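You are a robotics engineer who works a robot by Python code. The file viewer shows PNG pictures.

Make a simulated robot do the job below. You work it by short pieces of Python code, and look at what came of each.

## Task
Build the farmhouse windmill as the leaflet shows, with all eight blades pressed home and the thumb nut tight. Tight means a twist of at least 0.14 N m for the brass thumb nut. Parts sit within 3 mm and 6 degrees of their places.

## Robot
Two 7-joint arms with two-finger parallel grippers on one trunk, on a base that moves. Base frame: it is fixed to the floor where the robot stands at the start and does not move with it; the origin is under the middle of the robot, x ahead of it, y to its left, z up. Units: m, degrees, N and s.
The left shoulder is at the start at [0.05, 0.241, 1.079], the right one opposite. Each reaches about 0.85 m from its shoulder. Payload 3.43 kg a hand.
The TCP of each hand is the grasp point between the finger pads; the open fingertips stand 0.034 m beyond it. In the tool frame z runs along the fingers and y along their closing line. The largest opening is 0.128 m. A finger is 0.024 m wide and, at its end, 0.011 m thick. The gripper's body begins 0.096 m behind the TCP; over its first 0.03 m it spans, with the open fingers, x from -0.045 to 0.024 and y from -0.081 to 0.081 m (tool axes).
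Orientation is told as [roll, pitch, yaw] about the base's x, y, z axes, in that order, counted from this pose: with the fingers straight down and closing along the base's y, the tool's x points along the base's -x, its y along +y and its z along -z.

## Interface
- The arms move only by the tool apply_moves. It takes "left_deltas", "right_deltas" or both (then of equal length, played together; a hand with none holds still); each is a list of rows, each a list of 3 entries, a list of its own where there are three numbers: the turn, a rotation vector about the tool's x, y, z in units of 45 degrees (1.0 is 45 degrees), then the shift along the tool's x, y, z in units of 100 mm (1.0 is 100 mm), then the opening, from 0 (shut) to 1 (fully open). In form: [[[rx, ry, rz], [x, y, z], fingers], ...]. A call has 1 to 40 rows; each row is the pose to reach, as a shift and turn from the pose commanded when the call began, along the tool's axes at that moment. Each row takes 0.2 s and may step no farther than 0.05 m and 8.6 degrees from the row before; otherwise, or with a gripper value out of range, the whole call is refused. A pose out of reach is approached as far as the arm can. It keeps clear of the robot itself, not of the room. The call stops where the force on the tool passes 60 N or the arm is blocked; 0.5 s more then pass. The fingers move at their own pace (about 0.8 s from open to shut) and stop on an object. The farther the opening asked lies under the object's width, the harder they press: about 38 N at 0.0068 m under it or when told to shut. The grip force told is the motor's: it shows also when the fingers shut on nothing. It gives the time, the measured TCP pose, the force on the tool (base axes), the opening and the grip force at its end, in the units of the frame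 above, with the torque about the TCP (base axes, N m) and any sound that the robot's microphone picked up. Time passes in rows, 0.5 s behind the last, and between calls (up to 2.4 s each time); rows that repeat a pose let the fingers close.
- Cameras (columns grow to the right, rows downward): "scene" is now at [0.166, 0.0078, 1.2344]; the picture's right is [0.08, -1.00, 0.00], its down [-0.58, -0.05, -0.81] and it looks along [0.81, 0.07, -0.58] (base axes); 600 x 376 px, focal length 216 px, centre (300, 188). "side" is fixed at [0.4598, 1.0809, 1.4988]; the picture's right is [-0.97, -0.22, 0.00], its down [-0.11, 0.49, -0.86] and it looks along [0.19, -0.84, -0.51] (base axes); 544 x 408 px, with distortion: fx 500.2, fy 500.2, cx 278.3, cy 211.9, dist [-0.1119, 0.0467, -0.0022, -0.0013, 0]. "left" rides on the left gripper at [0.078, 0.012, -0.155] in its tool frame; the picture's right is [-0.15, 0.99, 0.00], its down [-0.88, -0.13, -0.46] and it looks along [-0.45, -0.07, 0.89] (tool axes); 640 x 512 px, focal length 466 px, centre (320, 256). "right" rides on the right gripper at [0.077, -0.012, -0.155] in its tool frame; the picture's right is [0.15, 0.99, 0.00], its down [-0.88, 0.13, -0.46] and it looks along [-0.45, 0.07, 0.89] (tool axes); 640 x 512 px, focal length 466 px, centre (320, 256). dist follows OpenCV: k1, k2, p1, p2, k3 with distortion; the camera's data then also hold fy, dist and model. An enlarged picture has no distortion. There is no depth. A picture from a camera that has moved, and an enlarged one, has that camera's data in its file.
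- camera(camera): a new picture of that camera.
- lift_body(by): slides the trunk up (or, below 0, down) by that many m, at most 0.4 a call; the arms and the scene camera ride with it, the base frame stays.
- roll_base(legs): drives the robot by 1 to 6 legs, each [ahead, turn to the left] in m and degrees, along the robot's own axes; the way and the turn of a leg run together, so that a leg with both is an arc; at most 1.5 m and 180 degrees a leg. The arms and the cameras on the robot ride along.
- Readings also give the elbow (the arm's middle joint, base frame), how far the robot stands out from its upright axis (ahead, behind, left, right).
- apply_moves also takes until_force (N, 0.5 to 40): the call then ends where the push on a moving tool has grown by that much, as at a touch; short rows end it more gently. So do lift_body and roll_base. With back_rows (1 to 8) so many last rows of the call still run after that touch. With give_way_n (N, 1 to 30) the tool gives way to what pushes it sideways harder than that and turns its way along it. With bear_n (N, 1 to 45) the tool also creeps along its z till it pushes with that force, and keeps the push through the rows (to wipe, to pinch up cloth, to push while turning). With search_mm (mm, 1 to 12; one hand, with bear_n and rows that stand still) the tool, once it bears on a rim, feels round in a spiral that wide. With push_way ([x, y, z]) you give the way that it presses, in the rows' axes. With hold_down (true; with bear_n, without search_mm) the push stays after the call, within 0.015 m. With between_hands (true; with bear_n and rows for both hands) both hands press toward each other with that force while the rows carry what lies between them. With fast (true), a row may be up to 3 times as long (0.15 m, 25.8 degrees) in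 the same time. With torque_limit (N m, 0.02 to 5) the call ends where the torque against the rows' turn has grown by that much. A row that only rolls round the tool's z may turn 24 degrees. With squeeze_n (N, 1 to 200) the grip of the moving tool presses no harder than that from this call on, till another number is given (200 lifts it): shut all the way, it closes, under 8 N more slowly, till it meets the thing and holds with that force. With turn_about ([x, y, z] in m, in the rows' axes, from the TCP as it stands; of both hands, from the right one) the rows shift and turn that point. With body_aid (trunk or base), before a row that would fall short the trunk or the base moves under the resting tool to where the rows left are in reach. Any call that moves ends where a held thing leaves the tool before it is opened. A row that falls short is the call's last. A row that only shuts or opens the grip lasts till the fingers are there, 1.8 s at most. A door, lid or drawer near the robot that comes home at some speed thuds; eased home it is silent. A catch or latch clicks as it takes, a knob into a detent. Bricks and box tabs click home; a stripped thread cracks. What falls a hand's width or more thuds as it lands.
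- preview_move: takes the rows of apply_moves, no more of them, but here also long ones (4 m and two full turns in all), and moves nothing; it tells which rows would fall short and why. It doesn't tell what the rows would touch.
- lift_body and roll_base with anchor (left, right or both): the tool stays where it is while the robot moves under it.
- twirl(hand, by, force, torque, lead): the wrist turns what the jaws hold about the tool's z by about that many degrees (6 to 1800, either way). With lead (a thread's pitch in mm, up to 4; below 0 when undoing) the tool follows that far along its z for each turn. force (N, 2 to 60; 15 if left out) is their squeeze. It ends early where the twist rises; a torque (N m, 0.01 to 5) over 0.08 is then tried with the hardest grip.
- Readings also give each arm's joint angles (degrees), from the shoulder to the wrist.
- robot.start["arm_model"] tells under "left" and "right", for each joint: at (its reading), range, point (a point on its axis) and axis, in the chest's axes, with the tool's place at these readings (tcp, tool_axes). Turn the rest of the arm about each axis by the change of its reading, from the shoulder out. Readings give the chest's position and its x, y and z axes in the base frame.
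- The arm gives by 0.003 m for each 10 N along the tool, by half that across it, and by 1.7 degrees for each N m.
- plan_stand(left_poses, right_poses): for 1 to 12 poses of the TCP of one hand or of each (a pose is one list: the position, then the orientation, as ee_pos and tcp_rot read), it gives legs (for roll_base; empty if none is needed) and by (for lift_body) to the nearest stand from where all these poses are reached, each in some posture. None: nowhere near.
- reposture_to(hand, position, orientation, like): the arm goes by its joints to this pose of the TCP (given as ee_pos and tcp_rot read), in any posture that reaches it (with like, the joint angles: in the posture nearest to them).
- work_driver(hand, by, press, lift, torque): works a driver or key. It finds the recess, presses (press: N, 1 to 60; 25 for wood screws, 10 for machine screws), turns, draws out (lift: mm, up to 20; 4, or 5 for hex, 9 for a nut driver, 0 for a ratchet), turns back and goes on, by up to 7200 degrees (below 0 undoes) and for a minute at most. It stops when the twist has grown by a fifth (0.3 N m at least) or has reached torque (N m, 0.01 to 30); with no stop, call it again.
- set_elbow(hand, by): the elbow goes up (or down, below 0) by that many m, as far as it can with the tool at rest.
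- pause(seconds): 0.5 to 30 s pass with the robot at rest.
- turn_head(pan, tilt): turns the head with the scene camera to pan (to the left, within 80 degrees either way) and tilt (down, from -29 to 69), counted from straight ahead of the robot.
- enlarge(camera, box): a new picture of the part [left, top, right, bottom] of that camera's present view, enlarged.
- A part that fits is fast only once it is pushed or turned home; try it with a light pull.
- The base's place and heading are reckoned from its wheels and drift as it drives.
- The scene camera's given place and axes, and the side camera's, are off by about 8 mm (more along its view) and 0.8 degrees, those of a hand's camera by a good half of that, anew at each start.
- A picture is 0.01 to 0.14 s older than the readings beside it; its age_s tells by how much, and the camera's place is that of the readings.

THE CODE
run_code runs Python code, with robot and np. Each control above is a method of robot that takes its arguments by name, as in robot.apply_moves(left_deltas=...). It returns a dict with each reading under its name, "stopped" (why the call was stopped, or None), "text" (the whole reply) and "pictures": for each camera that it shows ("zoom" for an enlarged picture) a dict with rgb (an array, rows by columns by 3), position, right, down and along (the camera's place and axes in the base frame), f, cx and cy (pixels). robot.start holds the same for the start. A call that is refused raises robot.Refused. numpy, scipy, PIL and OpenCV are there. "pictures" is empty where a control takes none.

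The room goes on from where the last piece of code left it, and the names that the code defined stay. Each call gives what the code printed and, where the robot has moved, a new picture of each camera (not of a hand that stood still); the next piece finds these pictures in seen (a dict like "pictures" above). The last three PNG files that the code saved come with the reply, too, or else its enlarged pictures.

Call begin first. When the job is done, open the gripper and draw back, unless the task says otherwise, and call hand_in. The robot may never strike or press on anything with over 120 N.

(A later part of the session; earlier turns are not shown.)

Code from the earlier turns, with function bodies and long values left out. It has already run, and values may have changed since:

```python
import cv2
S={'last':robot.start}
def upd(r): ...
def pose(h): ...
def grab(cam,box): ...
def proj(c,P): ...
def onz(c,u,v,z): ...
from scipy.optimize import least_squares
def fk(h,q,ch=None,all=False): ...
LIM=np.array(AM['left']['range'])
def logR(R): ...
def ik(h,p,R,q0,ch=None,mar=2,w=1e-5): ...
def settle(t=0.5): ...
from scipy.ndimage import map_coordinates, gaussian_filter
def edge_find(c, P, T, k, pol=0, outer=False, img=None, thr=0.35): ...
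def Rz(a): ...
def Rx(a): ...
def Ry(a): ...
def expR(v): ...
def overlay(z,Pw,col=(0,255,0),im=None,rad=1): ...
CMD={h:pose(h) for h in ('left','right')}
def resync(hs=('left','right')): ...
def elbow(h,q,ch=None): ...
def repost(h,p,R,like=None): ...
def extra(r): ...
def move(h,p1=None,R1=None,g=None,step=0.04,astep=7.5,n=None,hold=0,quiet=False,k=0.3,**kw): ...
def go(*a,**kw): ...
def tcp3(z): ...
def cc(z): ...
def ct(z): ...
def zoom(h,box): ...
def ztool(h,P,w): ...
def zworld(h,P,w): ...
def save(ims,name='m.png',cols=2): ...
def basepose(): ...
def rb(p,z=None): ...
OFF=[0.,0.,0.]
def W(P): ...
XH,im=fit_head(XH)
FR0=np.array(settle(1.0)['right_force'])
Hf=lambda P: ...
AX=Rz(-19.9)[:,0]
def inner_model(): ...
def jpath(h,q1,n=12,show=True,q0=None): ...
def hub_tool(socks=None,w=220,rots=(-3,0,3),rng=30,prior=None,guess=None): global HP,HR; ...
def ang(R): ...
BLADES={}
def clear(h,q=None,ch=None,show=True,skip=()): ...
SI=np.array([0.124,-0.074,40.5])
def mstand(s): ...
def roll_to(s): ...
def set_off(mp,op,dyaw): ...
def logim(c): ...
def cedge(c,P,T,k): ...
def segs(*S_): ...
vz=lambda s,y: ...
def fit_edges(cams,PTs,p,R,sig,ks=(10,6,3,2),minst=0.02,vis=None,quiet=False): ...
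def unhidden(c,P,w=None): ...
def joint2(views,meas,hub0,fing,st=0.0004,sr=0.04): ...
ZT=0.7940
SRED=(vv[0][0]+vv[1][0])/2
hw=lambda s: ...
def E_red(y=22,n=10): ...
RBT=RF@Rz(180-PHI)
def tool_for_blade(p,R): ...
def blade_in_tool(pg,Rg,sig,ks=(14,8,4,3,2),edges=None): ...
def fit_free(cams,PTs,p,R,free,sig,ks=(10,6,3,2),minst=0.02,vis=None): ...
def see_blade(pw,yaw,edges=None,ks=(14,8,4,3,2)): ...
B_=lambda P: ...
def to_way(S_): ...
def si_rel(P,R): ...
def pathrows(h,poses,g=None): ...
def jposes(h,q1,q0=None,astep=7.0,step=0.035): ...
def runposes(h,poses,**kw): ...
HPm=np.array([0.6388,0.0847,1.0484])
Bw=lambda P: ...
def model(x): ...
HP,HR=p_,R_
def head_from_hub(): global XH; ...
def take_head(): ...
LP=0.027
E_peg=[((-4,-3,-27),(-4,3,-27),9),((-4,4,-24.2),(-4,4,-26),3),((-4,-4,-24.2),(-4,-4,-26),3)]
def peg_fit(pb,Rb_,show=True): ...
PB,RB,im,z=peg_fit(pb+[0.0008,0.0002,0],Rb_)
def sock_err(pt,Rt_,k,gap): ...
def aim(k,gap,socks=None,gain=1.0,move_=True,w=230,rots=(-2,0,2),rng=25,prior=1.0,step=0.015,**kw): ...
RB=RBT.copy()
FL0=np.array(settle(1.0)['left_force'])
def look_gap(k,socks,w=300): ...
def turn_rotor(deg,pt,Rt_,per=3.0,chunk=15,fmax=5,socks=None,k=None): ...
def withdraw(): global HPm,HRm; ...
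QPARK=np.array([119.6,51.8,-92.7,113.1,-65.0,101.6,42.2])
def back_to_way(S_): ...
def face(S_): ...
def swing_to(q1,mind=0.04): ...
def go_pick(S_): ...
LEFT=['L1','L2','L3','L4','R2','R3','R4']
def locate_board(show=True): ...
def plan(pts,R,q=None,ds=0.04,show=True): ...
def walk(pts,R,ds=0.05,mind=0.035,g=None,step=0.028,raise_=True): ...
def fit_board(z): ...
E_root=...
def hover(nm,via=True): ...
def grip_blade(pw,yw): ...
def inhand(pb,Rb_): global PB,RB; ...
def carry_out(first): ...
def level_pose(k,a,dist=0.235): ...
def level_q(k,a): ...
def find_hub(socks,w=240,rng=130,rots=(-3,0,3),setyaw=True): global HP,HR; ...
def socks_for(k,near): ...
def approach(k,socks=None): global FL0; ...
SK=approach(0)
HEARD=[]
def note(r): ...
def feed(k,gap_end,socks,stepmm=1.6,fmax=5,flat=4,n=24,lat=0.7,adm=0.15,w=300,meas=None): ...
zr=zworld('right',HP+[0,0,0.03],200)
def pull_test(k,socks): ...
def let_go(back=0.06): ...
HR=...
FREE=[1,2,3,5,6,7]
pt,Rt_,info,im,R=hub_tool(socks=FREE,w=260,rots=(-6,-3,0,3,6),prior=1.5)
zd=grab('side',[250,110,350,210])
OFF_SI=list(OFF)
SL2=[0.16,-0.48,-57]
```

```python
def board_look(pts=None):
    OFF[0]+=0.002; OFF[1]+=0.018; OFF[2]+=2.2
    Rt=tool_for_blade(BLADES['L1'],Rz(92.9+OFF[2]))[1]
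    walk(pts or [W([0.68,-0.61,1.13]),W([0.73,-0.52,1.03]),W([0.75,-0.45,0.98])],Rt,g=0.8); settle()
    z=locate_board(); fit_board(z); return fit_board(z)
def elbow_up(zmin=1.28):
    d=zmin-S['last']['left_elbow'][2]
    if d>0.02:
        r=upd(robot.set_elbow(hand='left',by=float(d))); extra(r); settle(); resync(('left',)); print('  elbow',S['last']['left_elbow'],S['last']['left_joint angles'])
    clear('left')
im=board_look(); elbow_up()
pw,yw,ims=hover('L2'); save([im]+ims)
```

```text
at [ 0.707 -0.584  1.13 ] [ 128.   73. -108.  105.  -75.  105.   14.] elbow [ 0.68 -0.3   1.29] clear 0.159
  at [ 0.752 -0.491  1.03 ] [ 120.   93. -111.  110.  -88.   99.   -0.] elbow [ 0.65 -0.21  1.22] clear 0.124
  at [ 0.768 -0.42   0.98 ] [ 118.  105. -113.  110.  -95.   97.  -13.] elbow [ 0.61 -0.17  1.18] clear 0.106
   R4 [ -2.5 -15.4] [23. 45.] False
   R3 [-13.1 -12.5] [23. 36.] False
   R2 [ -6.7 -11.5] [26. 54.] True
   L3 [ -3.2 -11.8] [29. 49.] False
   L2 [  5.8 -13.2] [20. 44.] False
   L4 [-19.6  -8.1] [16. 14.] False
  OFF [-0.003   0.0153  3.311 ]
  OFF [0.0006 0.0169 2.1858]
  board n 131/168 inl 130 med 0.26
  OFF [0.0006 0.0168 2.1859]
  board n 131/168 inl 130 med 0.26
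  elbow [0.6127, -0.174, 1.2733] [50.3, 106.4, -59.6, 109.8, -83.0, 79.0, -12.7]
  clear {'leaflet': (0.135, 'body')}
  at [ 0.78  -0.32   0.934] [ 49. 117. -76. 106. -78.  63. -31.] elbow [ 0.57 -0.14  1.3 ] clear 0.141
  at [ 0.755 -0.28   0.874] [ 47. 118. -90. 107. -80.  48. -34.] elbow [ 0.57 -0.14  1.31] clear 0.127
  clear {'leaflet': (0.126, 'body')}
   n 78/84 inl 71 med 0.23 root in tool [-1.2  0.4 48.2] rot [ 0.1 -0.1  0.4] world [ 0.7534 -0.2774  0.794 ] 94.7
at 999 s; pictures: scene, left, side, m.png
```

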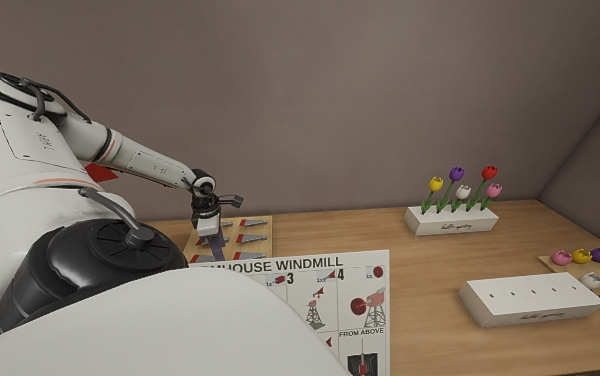

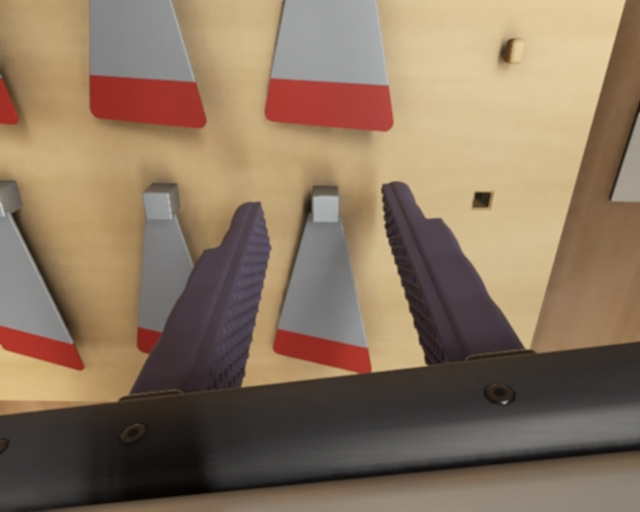

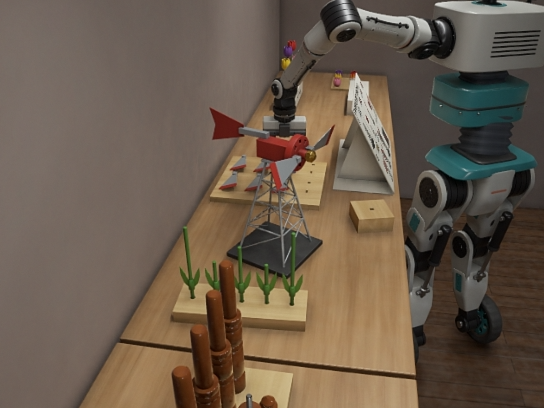

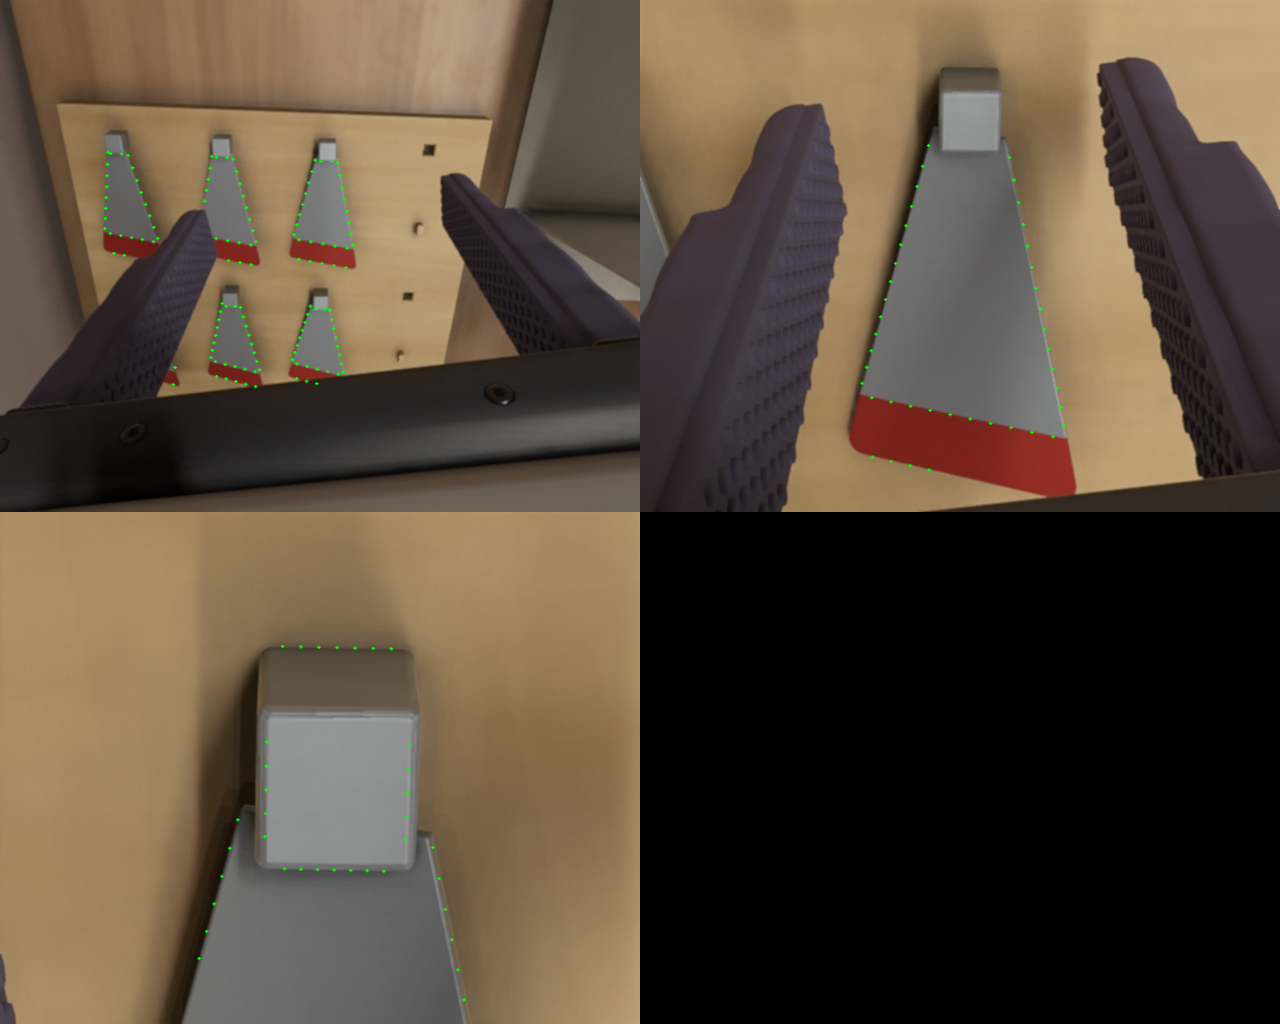

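```python
pb,Rb_,ims=grip_blade(pw,yw); ims=inhand(pb,Rb_); LEFT.remove('L2')
p0,Rt=CMD['left']; go('left',p0+[0,0,0.04],Rt,step=0.015)
walk([p0+[0.05,-0.05,0.10],W([0.83,-0.42,0.96])],Rt); settle()
zw=zoom('left',[0,0,400,320]); zw0=zoom('left',[0,0,640,512]); save(ims+[zw['rgb'],zw0['rgb']])
```

```text
servo err mm [-0.9 -1.   0.3] deg [0.11 0.07 0.09]
   n 53/84 inl 49 med 0.43 root in tool [-1.4 -1.3 30.1] rot [0.  0.1 0.4] world [ 0.7536 -0.2778  0.794 ] 94.4
  servo err mm [0.3 0.2 0.1] deg [ 0.06  0.09 -0.15]
   n 57/84 inl 57 med 0.50 root in tool [-0.6  0.9 29.9] rot [0.1 0.1 0.3] world [ 0.7532 -0.2783  0.794 ] 94.0
  before closing F [-0.7  0.7  0.3]
  width 0.0135 F [-0.7  0.5 -1.2]
  pull [np.float64(-1.5), np.float64(-0.9), np.float64(0.0), np.float64(-0.6), np.float64(0.7), np.float64(-0.5)]
  in hand n 29/29 inl 29 med 0.48 [-1.36  0.84 29.89] rot [0.1 0.1 0.3] w 0.0135
  at [ 0.804 -0.327  0.942] [ 50. 113. -75. 101. -79.  66. -33.] elbow [ 0.59 -0.15  1.3 ] clear 0.118
  at [ 0.839 -0.398  0.96 ] [ 50. 100. -62.  92. -84.  78. -27.] elbow [ 0.63 -0.19  1.25] clear 0.089
at 1021 s; pictures: scene, left, side, m.png
```

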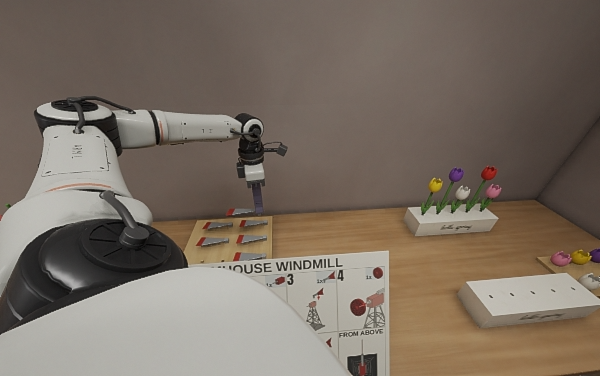

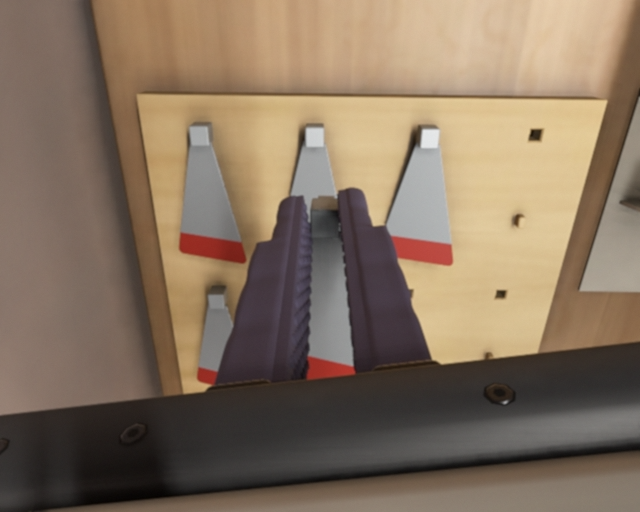

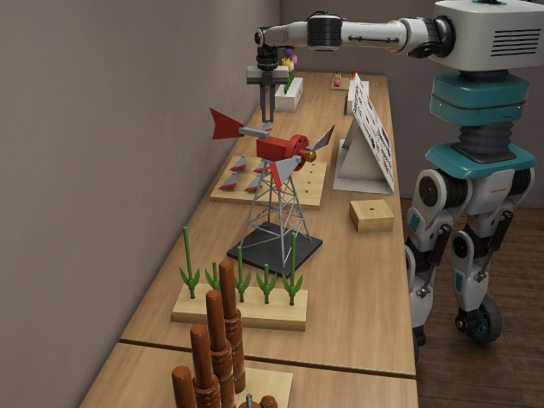

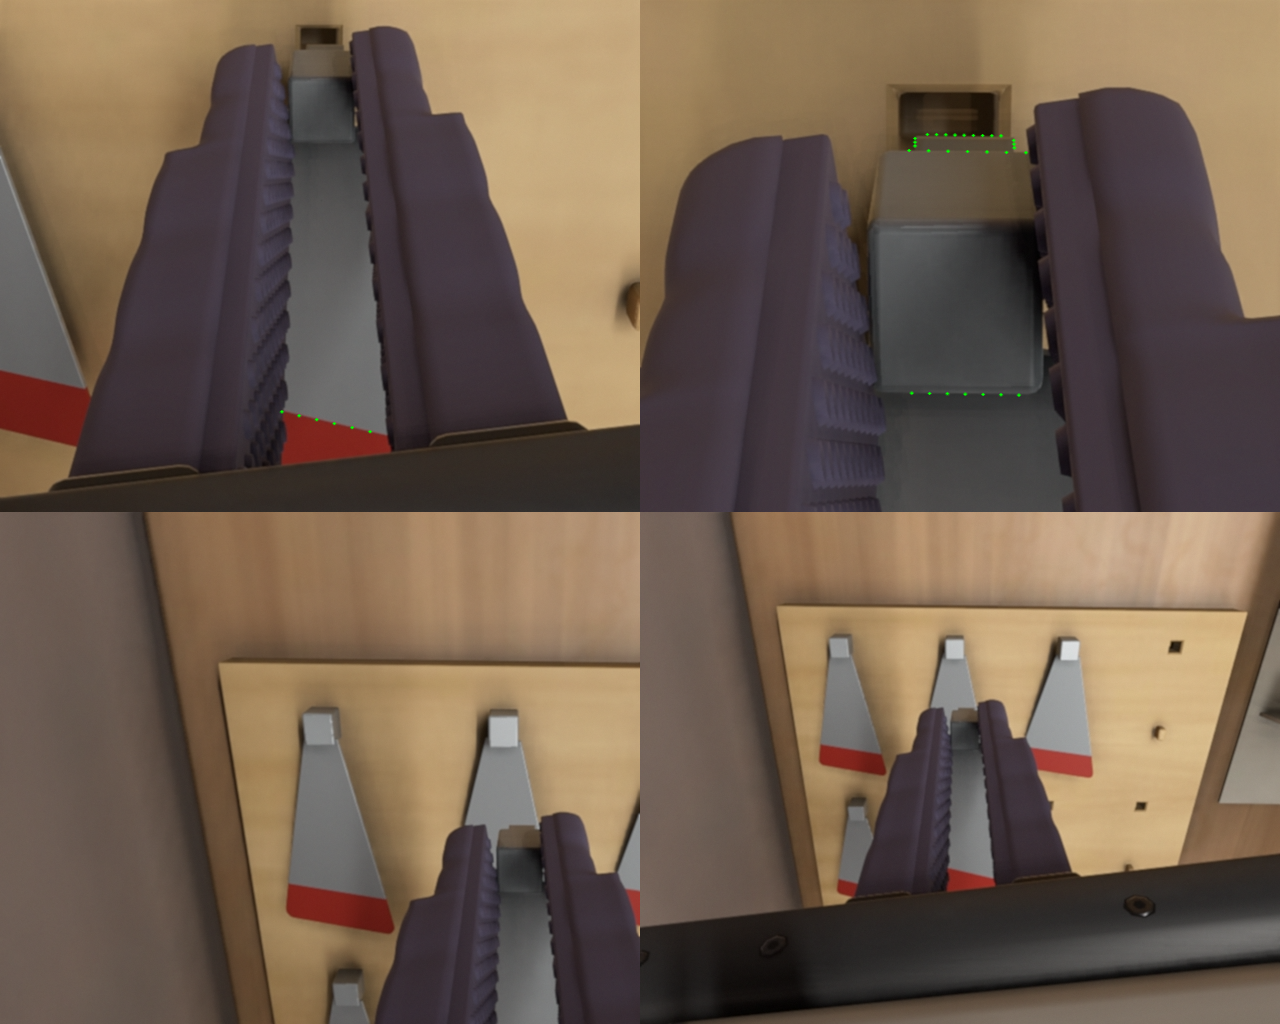

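```python
c=cc(zw0)
a=onz(c,91.5,0.5,0.760); b=onz(c,161,388,0.760); d=(b-a)/np.linalg.norm(b-a); n=np.array([d[1],-d[0],0]); print(a,b,np.degrees(np.arctan2(d[1],d[0])))
r4=onz(c,199.5,135,ZT); l4=onz(c,216,300,ZT); print('R4',r4,W(BLADES['R4']),(a-r4)@n,'L4',l4,W(BLADES['L4']),(a-l4)@n)
g_=zw['rgb'][60:64,140:175].mean(0).round(); print(g_[::2].astype(int).tolist())
E_hand=E_peg+E_root[:2]+[((-5,6.45,-0.9),(2,6.45,-0.9),5),((-5,-6.45,-0.9),(2,-6.45,-0.9),5),((-6.9,6.4,-3),(-6.9,6.4,-13),5),((-6.9,-6.4,-3),(-6.9,-6.4,-13),5)]
def inhand(pb,Rb_):
    global PB,RB
    z=ztool('left',pb+[0,0,0.008],107); c=ct(z); z1=ztool('left',pb+Rb_@[0.035,0,-0.003],280); c1=ct(z1)
    p,R,info,ims=fit_free([c1,c],[segs((vz(SRED,-7),vz(SRED,10),8)),segs(*E_hand)],pb,Rb_,[0,1,3,4,5],[.002,.001,2,1,1],ks=(9,5,3,2),minst=0.012,vis=lambda c,P:unhidden(c,P,0.0155))
    print('  in hand',info,(p*1e3).round(2),'rot',np.degrees(logR(R@RBT.T)).round(1),'tip',((p+R@[0,0,-LP])*1e3).round(2),'w',S['last']['left_gripper_width']); PB,RB=p,R; return ims
ims=inhand(PB*[1,0,1],RB@Rx(0)); ims=inhand(PB,RB); save(ims)
```

```text
[ 1.003  -0.4723  0.76  ] [ 0.9743 -0.1331  0.76  ] 94.836333221368
R4 [ 0.9242 -0.3976  0.794 ] [ 0.924  -0.3976  0.794 ] 0.07222295226613344 L4 [ 0.9128 -0.2648  0.794 ] [ 0.9122 -0.2646  0.794 ] 0.07233547852394971
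[[74, 64, 58], [68, 60, 54], [64, 54, 50], [63, 54, 50], [62, 53, 48], [61, 52, 47], [54, 45, 40], [56, 42, 33], [72, 52, 36], [94, 70, 50], [112, 86, 62], [119, 91, 66], [122, 93, 68], [122, 93, 68], [122, 94, 68], [125, 95, 68], [126, 96, 69], [126, 96, 70]]
  in hand n 45/57 inl 43 med 0.45 [-1.15 -0.02 29.89] rot [-2.1 -0.7 -0.7] tip [-1.47  0.95 56.87] w 0.0135
  in hand n 46/57 inl 45 med 0.31 [-1.13 -0.02 29.89] rot [-2.1 -0.8 -1. ] tip [-1.49  0.98 56.87] w 0.0135
at 1021 s; pictures: m.png
```

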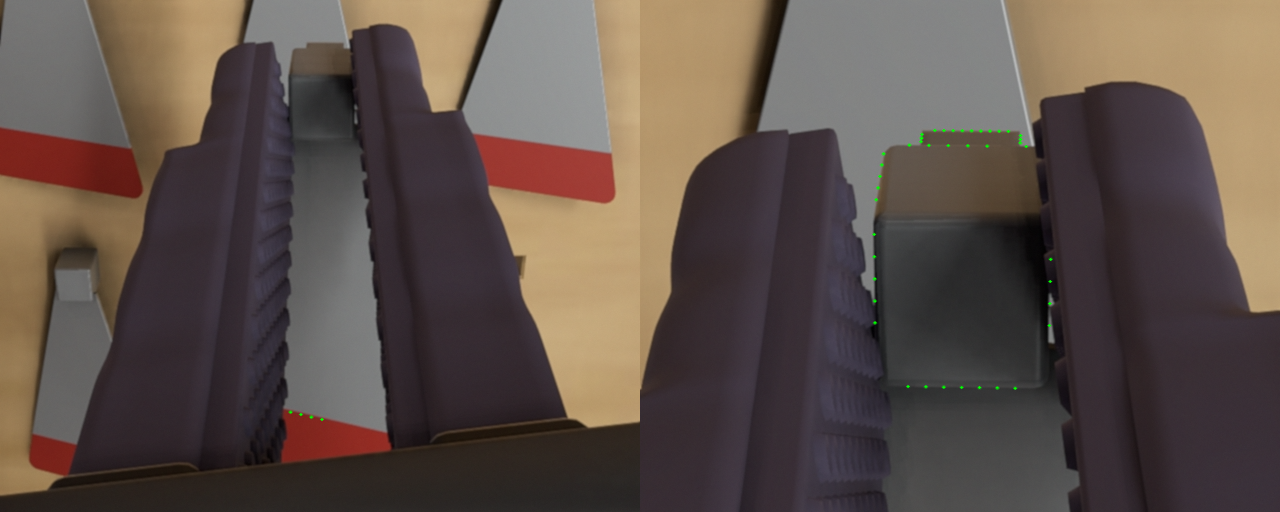

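```python
def to_mill(k,a,first=()):
    Rt=CMD['left'][1]
    walk(list(first)+[W([0.73,-0.53,1.04]),W([0.68,-0.61,1.135]),rb([0.38,0.22,1.16])],Rt,mind=0.03)
    back_to_way(SI); face(SI); OFF[:]=OFF_SI
    q1=level_q(k,a); swing_to(q1); upd(robot.turn_head(pan=-15,tilt=28)); settle()
    dy,im,info=find_hub(FREE,rots=(-6,-3,0,3,6)); ims=inhand(PB,RB); save([im,ims[1]]); return dy
dy=to_mill(6,-89)
```

```text
at [ 0.743 -0.512  1.04 ] [ 56.  89. -45. 111. -87. 100.   2.] elbow [ 0.66 -0.22  1.22] clear 0.125
  at [ 0.696 -0.594  1.135] [ 94.  70. -67. 106. -81. 115.  18.] elbow [ 0.69 -0.32  1.24] clear 0.135
  at [ 0.556 -0.666  1.16 ] [111.  52. -82. 113. -68. 106.  45.] elbow [ 0.69 -0.41  1.3 ] clear 0.165
  back -0.322 in 0.189
base [-0.0171, -0.2066, -55.4] chest [-0.0223, -0.2078, 1.225] travel [-0.397, 0.004] stopped None
base [-0.0211, -0.2101, 40.9] chest [-0.0213, -0.2092, 1.2268] travel [-0.397, 0.004] stopped None
  level q [  64.   39. -108.  122.  -59.  -37.  -53.] blade tip robot x min 0.298 y min -0.103 z 0.92 1.11
  swing clearance 0.149
  q [  10.   28.  -48.  122. -148.   16.    5.] elbow [-0.1795, 0.1476, 0.9534] w 0.0135
  hub score 0.117 inl 117/120 rms 0.18 shift [-3.2 -1.   0.4] rot [-0.1  0.  -0.8] dyaw 0.1
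  in hand n 41/57 inl 40 med 0.26 [-1.12 -0.06 29.89] rot [-2.  -0.5 -1.2] tip [-1.34  0.9  56.87] w 0.0135
at 1046 s; pictures: scene, right, left, side, m.png
```

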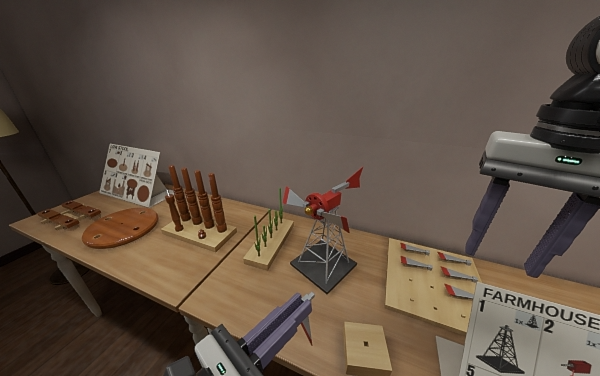

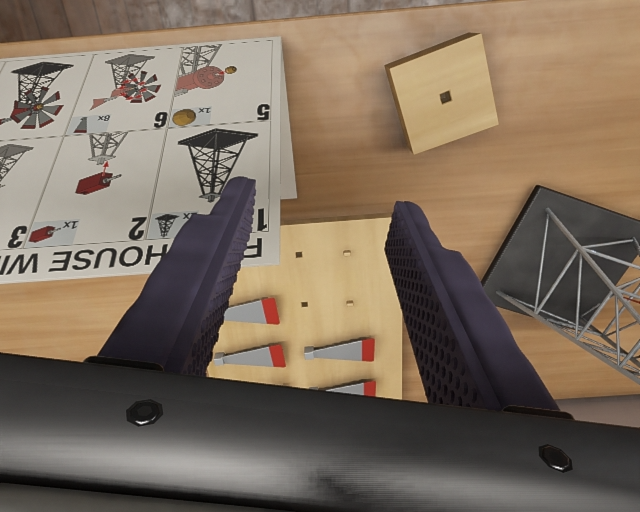

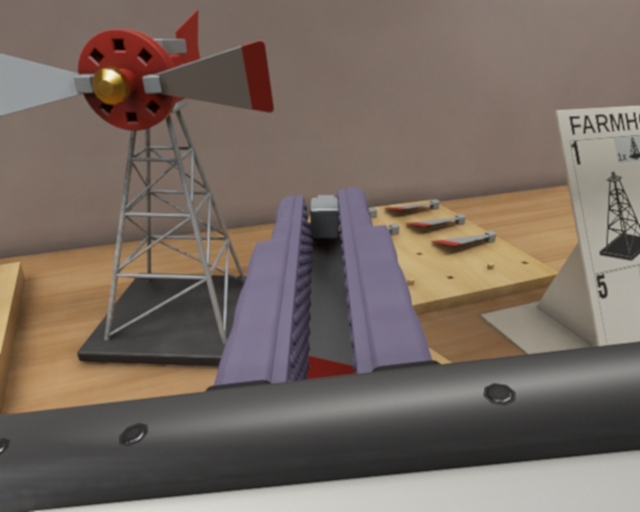

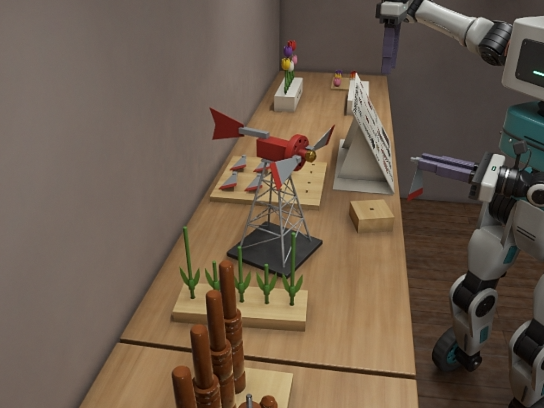

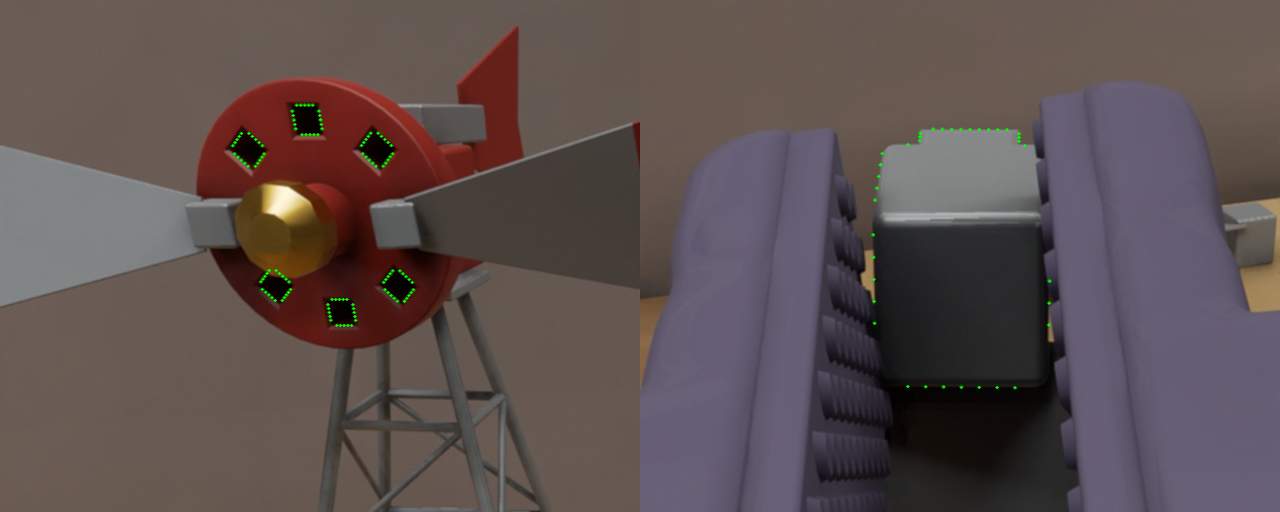

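```python
print(LIM.T)
def swivel_path(h,dz,n=12,q=None,p=None,R=None):
    q=np.array(S['last'][h+'_joint angles']) if q is None else q
    if p is None: p,R=fk(h,q)
    z0=elbow(h,q)[2]; lo,hi=LIM[:,0]+2,LIM[:,1]-2
    for i in range(1,n+1):
        qp=q.copy()
        def f(x):
            pp,RR=fk(h,x); return np.r_[pp-p,0.2*logR(RR@R.T),0.3*(elbow(h,x)[2]-z0-dz*i/n),1e-6*(x-qp)]
        s=least_squares(f,np.clip(q,lo+1e-3,hi-1e-3),bounds=(lo,hi)); q=s.x; print('  ',q.round(0),elbow(h,q).round(2),np.linalg.norm(s.fun[:7]).round(4))
swivel_path('left',0.18,9)
```

```text
[[ -66.  -23. -147.    2. -164. -115. -172.]
 [ 170.  147.  147.  144.  164.  115.  172.]]
   [  15.   32.  -53.  122. -162.   13.   23.] [-0.18  0.17  0.97] 0.0022
   [  17.   33.  -54.  122. -162.   13.   25.] [-0.17  0.18  0.97] 0.0075
   [  19.   34.  -55.  122. -162.   12.   26.] [-0.17  0.19  0.98] 0.0126
   [  20.   35.  -57.  122. -162.   12.   28.] [-0.17  0.2   0.98] 0.0178
   [  22.   36.  -58.  121. -162.   11.   29.] [-0.17  0.2   0.99] 0.0229
   [  24.   37.  -60.  121. -162.   11.   31.] [-0.17  0.21  1.  ] 0.028
   [  26.   38.  -61.  121. -162.   10.   33.] [-0.17  0.22  1.  ] 0.033
   [  28.   39.  -63.  121. -162.   10.   34.] [-0.16  0.23  1.01] 0.038
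   [  31.   40.  -64.  121. -162.   10.   36.] [-0.16  0.23  1.02] 0.0429
at 1046 s; pictures: none, as the robot has not moved
```

```python
p_,R_=CMD['left']; q1,e=ik('left',p_,R_,[66,38,-106,122,-56,-33,-50]); print(q1.round(0),e); jpath('left',q1,7)
try:
    repost('left',p_,R_,like=q1); settle(); resync(('left',)); print(S['last']['left_joint angles'],S['last']['left_gripper_width'])
except robot.Refused as ex: print('refused',ex)
```

```text
[  64.   39. -107.  122.  -59.  -37.  -53.] 2.704069425970466e-07
    [0.33 0.01 1.02] 0.151
    [ 0.32 -0.04  1.06] 0.16
    [ 0.31 -0.07  1.08] 0.18
    [ 0.31 -0.08  1.09] 0.189
    [ 0.31 -0.07  1.08] 0.18
    [ 0.32 -0.04  1.06] 0.161
    [0.33 0.01 1.02] 0.151
refused it found no way there; nothing moved
at 1046 s; pictures: scene, side
```

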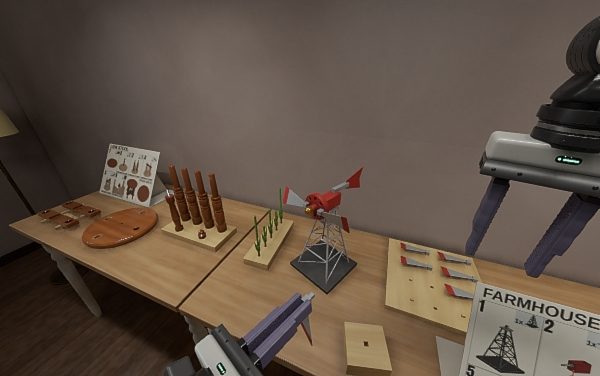

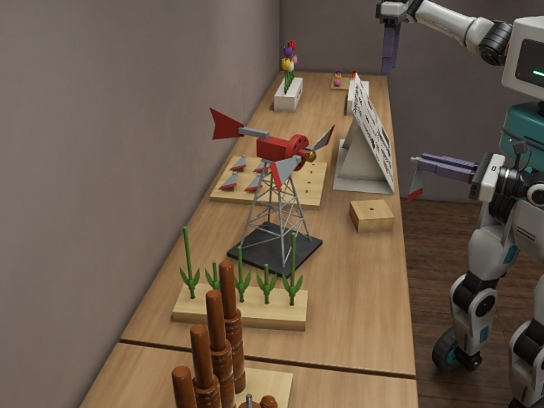

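```python
swing_to(QPARK)
print(S['last']['left_elbow'])
```

```text
swing clearance 0.12
  q [108.  52. -78. 114. -68. 109.  46.] elbow [-0.1444, 0.3075, 1.2978] w 0.0135
[-0.1444, 0.3075, 1.2978]
at 1051 s; pictures: scene, left, side
```

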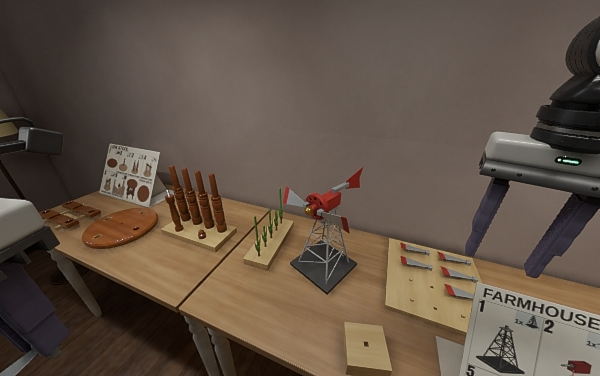

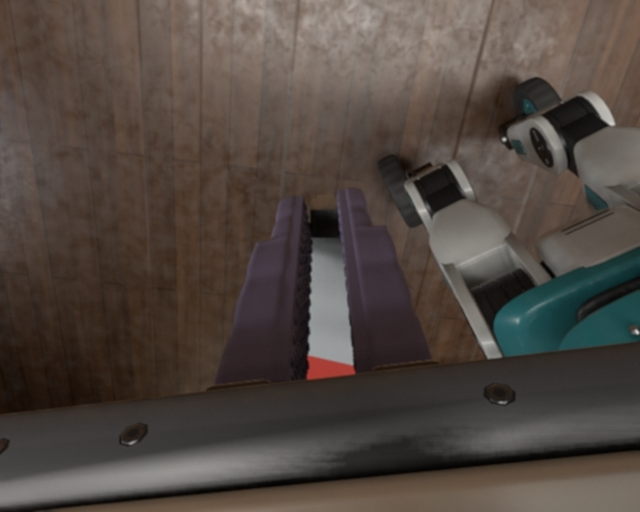

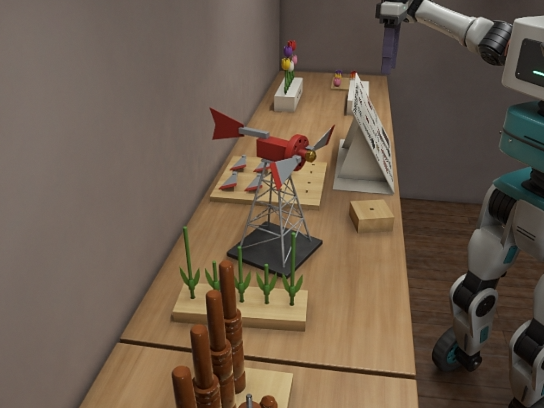

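```python
def swing_level(k,a):
    elbow_up(1.385); q1=level_q(k,a); q0=np.array(S['last']['left_joint angles'])
    swing_to(q0+(q1-q0)*0.55)
    q1=level_q(k,a); swing_to(q1)
swing_level(6,-89); settle()
dy,im,info=find_hub(FREE,rots=(-6,-3,0,3,6)); ims=inhand(PB,RB); save([im,ims[1]])
```

```text
elbow [-0.1709, 0.2767, 1.3813] [137.8, 49.3, -114.3, 113.5, -57.8, 91.4, 36.6]
  clear {}
  level q [  65.   39. -108.  122.  -59.  -37.  -53.] blade tip robot x min 0.3 y min -0.097 z 0.92 1.11
  swing clearance 0.159
  q [  91.   45. -104.  118.  -67.   25.   -6.] elbow [-0.1002, 0.3151, 1.2259] w 0.0135
  level q [  65.   39. -108.  122.  -59.  -37.  -53.] blade tip robot x min 0.363 y min -0.099 z 0.92 0.93
  swing clearance 0.149
  q [  74.   36. -118.  122.  -60.  -43.  -46.] elbow [-0.0628, 0.2926, 1.1472] w 0.0135
  hub score 0.116 inl 117/120 rms 0.18 shift [-2.2 -2.1  0.5] rot [-0.2 -0.1 -1. ] dyaw -0.1
  in hand n 41/57 inl 40 med 0.29 [-1.05 -0.05 29.89] rot [-1.8 -0.3 -1.3] tip [-1.21  0.81 56.88] w 0.0135
at 1058 s; pictures: scene, left, side, m.png
```

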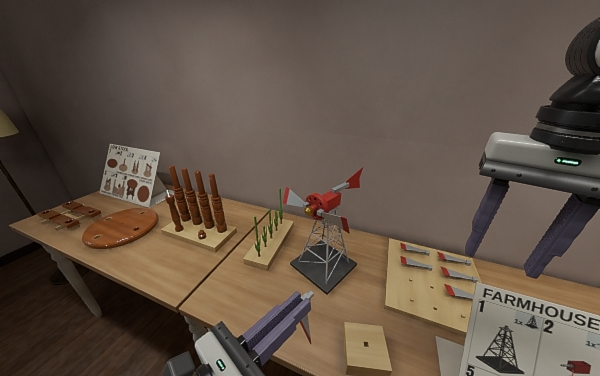

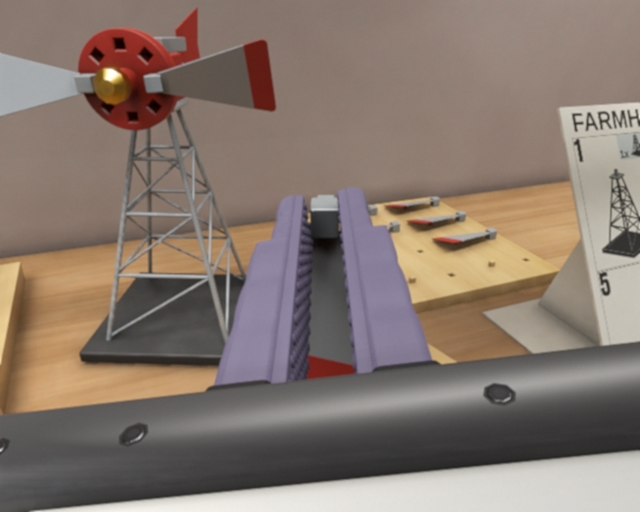

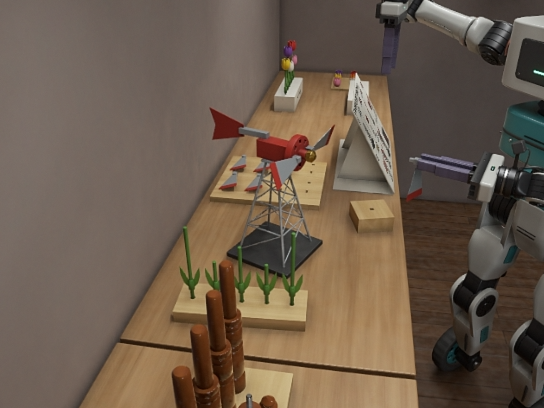

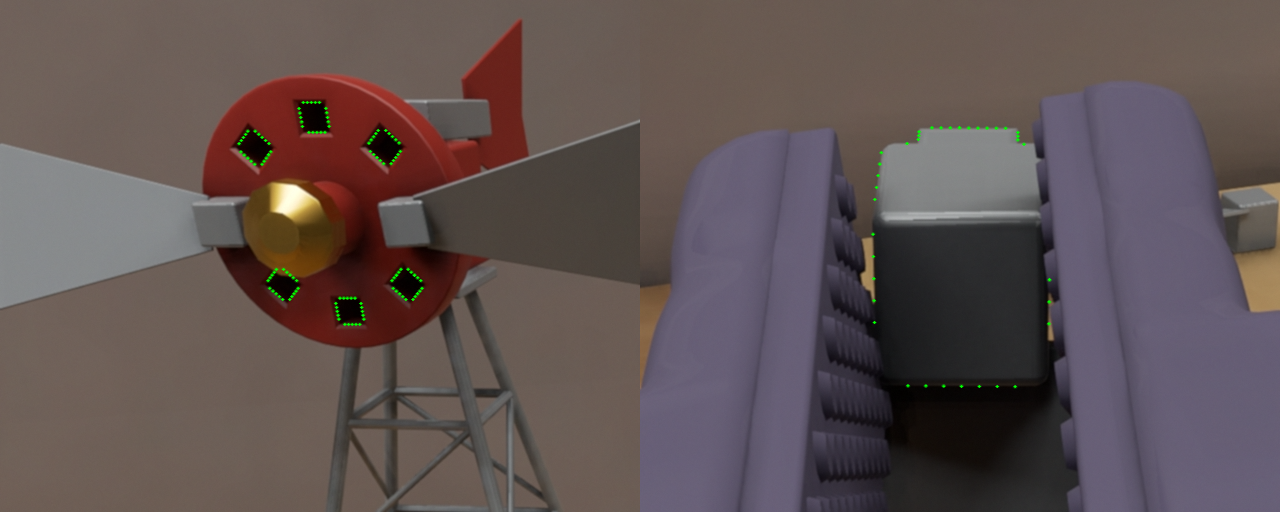

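```python
HT_=0.0164
def seen_hub(Ph,o,pt,Rt_,c,held=True):
    ok=np.ones(len(Ph),bool); d=o-Ph; d/=d[:,2:3]
    for dz in np.r_[np.arange(0.0012,0.045,0.0008)]:
        Q=Ph+d*dz; r=np.hypot(Q[:,0],Q[:,1]); z=Q[:,2]
        ok&=~((r<np.where(z<0.023,0.0117,np.where(z<0.035,0.0141,0.0141-(z-0.035))))&(z<0.042))
        if dz>0.003:
            for k in range(8):
                if k in FREE: continue
                L_=Q@Rz(45*k); ok&=~((np.abs(L_[:,0]-0.029)<0.0074)&(np.abs(L_[:,1])<0.0068)&(z<HT_+0.0003))
    Pt=Ph@Rt_.T+pt; ok&=unhidden(c,Pt,c.get('w',0.0135)-0.002)
    if held:
        oc=np.array(c['position'])
        for t in np.linspace(0.002,0.4,160):
            L_=(Pt+(oc-Pt)*t-PB)@RB; ok&=~((np.abs(L_[:,0])<0.0078)&(np.abs(L_[:,1])<0.0072)&(L_[:,2]>-0.017)&(L_[:,2]<0.001))&~((np.abs(L_[:,0])<0.0046)&(np.abs(L_[:,1])<0.0046)&(L_[:,2]>-0.028)&(L_[:,2]<0))
    return ok
def root_model(o):
    P=[];T=[];I=[]
    for k in range(8):
        if k in FREE: continue
        Rk=Rz(45*k); v=Rk.T@o-[0.029,0,HT_]; v/=v[2]
        for n,t,h,l in (((-1,0,0),(0,1,0),0.0070,0.0042),((0,1,0),(1,0,0),0.00645,0.0045),((0,-1,0),(1,0,0),0.00645,0.0045)):
            n=np.array(n,float);t=np.array(t,float); s=v@n
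            if s<0.0: off,z=h-0.00005,HT_-0.0007
            elif s*HT_>0.003: off,z=h-0.0003,HT_-0.0003
            else: continue
            for a in np.linspace(-l,l*(0.6 if n[0]==0 else 1),6): P.append(Rk@([0.029,0,z]+n*off+t*a)); T.append(Rk@t); I.append(k)
    return np.array(P).reshape(-1,3),np.array(T).reshape(-1,3),np.array(I)
def fit_rotor(c,p,R,prior=1.0,rng=16,rots=(-1.5,0,1.5),ks=(5,3,2.5,2),held=True,use_socks=True,wr=0.6):
    o=R.T@(np.array(c['position'])-p); Ps,Ts=inner_model(); use=np.isin(np.arange(160)//20,FREE); Ps,Ts=Ps[use],Ts[use]
    v=seen_hub(Ps,o,p,R,c,held) if len(Ps) else np.zeros(0,bool); Ps,Ts=Ps[v],Ts[v]
    if not use_socks: Ps,Ts=Ps[:0],Ts[:0]
    Pr,Tr,I=root_model(o); v=seen_hub(Pr,o,p,R,c,held); Pr,Tr=Pr[v],Tr[v]; R00=R.copy()
    # coarse search over shift and turn, on all edges
    L=logim(c); G=np.stack([np.stack(np.gradient(gaussian_filter(L[...,i],1.0))[::-1],-1) for i in range(3)],-1); g_=gaussian_filter(np.log(c['rgb'].astype(float).mean(2)+12),1.2); gy,gx=np.gradient(g_)
    SX,SY=np.meshgrid(np.arange(-rng,rng+1),np.arange(-rng,rng+1)); best=None; P=np.vstack([Ps,Pr]); T=np.vstack([Ts,Tr]); ns=len(Ps)
    for a in rots:
        RR=R@Rz(a); Pw=P@RR.T+p; uv=proj(c,Pw); t=proj(c,Pw+T@RR.T*1e-4)-uv; t/=np.linalg.norm(t,axis=1)[:,None]; n=np.stack([-t[:,1],t[:,0]],1)
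        U=np.clip((uv[:,0,None,None]+SX).astype(int),0,L.shape[1]-1); V=np.clip((uv[:,1,None,None]+SY).astype(int),0,L.shape[0]-1)
        sc=np.clip(np.sqrt((((G[V,U]*n[:,None,None,:,None]).sum(3))**2).mean(-1)),0,0.12)
        if ns:
            ce=np.array([Rz(45*round(np.degrees(np.arctan2(q[1],q[0]))/45))@[0.029,0,-0.001] for q in Ps]); sg=np.sign(((uv[:ns]-proj(c,ce@RR.T+p))*n[:ns]).sum(1))
            sc[:ns]=np.clip((gx[V[:ns],U[:ns]]*n[:ns,0,None,None]+gy[V[:ns],U[:ns]]*n[:ns,1,None,None])*sg[:,None,None],-0.1,0.12)
        sc=sc.mean(0); i=np.unravel_index(sc.argmax(),sc.shape)
        if best is None or sc[i]>best[0]:
            dep=(p-np.array(c['position']))@c['along']; best=(sc[i],p+(SX[i]*np.array(c['right'])+SY[i]*np.array(c['down']))*dep/c['f'],RR)
    sc,p,R=best; p00=p.copy()
    for k in ks:
        M=[]
        if ns: uv,n,st=edge_find(c,Ps@R.T+p,Ts@R.T,int(np.ceil(k)),pol=1); M.append((Ps,uv,n,(st>0.03)*1.0))
        if len(Pr): uv,n,st=cedge(c,Pr@R.T+p,Tr@R.T,k); M.append((Pr,uv,n,(st>0.04)*wr))
        def e(x):
            RR=expR(x[3:6])@R; return np.concatenate([((proj(c,P_@RR.T+p+x[:3])-uv)*n).sum(1)*w_ for P_,uv,n,w_ in M])
        def f(x):
            r=e(x); RR=expR(x[3:6])@R; return np.r_[np.sign(r)*0.7*np.sqrt(np.log1p((r/0.7)**2)),np.cross(RR[:,2],R00[:,2])/np.radians(prior)*1.0,(p+x[:3]-p00)@R00[:,2]/0.002]
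        s=least_squares(f,np.zeros(6),x_scale=[1e-3]*3+[1e-2]*3); res=e(s.x); p=p+s.x[:3]; R=expR(s.x[3:6])@R
    w_=np.concatenate([m[3] for m in M]); ok=(np.abs(res)<1.0)&(w_>0)
    im=overlay(c,Pr@R.T+p,col=(0,255,255)) if len(Pr) else c['rgb'].copy()
    if ns: overlay(c,Ps@R.T+p,im=im)
    return p,R,'score %.3f s%d/%d r%d/%d rms %.2f'%(sc,ok[:ns].sum(),ns,ok[ns:].sum(),len(Pr),res[ok].std()),im
def rotor_tool(w=260,update=True,**kw):
    global HP,HR
    z=zworld('left',HP,w); p,R=tcp3(z); c=ct(z); c['w']=z['w']
    pt,Rt_,info,im=fit_rotor(c,R.T@(HP-p),R.T@HR,**kw)
    if update: HP,HR=p+R@pt,R@Rt_
    return pt,Rt_,info,im,R
def dock(dyaw=None):
    set_off(HPm,HP,OFF[2] if dyaw is None else dyaw); roll_to(mstand(SI)); print(basepose(),mstand(SI))
dock(0.5)
dy,im,info=find_hub(FREE,rng=70); set_off(HPm,HP,dy)
pt,Rt_,info,im2,R=rotor_tool(w=200,update=False); print(info,(pose('left')[0]+R@pt-HP)*1e3,np.degrees(logR(HR.T@R@Rt_)))
pt2,Rt2,info,im3,R=rotor_tool(w=200,update=False,use_socks=False); print(info,(pt2-pt)*1e3,np.degrees(logR(Rt_.T@Rt2)))
head_from_hub(); take_head(); print(XH,Hf(HP)); save([im2,im3])
```

```text
OFF [-0.0035  0.006   0.5   ]
base [-0.0231, -0.2048, 44.2] chest [-0.0199, -0.2082, 1.2277] travel [-0.399, 0.002] stopped None
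base [0.1189, -0.0713, 44.0] chest [0.1182, -0.072, 1.2275] travel [-0.399, 0.002] stopped None
[ 0.1182 -0.072  44.2505] [ 0.1194 -0.073  41.    ]
  hub score 0.120 inl 120/120 rms 0.18 shift [-0.   2.9  0.2] rot [0.1 0.4 0.2] dyaw 0.5
  OFF [-0.0036  0.0089  0.4906]
score 0.120 s120/120 r12/12 rms 0.21 [-0.3767  0.7102 -0.41  ] [0.8345 0.1033 0.0168]
score 0.120 s0/0 r1/12 rms 0.00 [-5.239  32.8048 -2.5672] [-0.8344 -0.1039 -0.105 ]
  head guess [  0.6901   0.0734   1.0658 -19.4094]
fit n=84 inl=81 med=0.06
head [  0.6912   0.0739   1.0639 -19.151 ]
  servo err mm [-0.4  0.3 -0.2] deg [-0.05  0.05  0.11]
  right width 0.0355
  right net force [0.5 1.2 4.1] M [0.0, 0.05, -0.01]
[  0.6912   0.0739   1.0639 -19.151 ] [-63.7  -0.6 -15.8]
at 1077 s; pictures: scene, right, left, side, h.png, m.png
```

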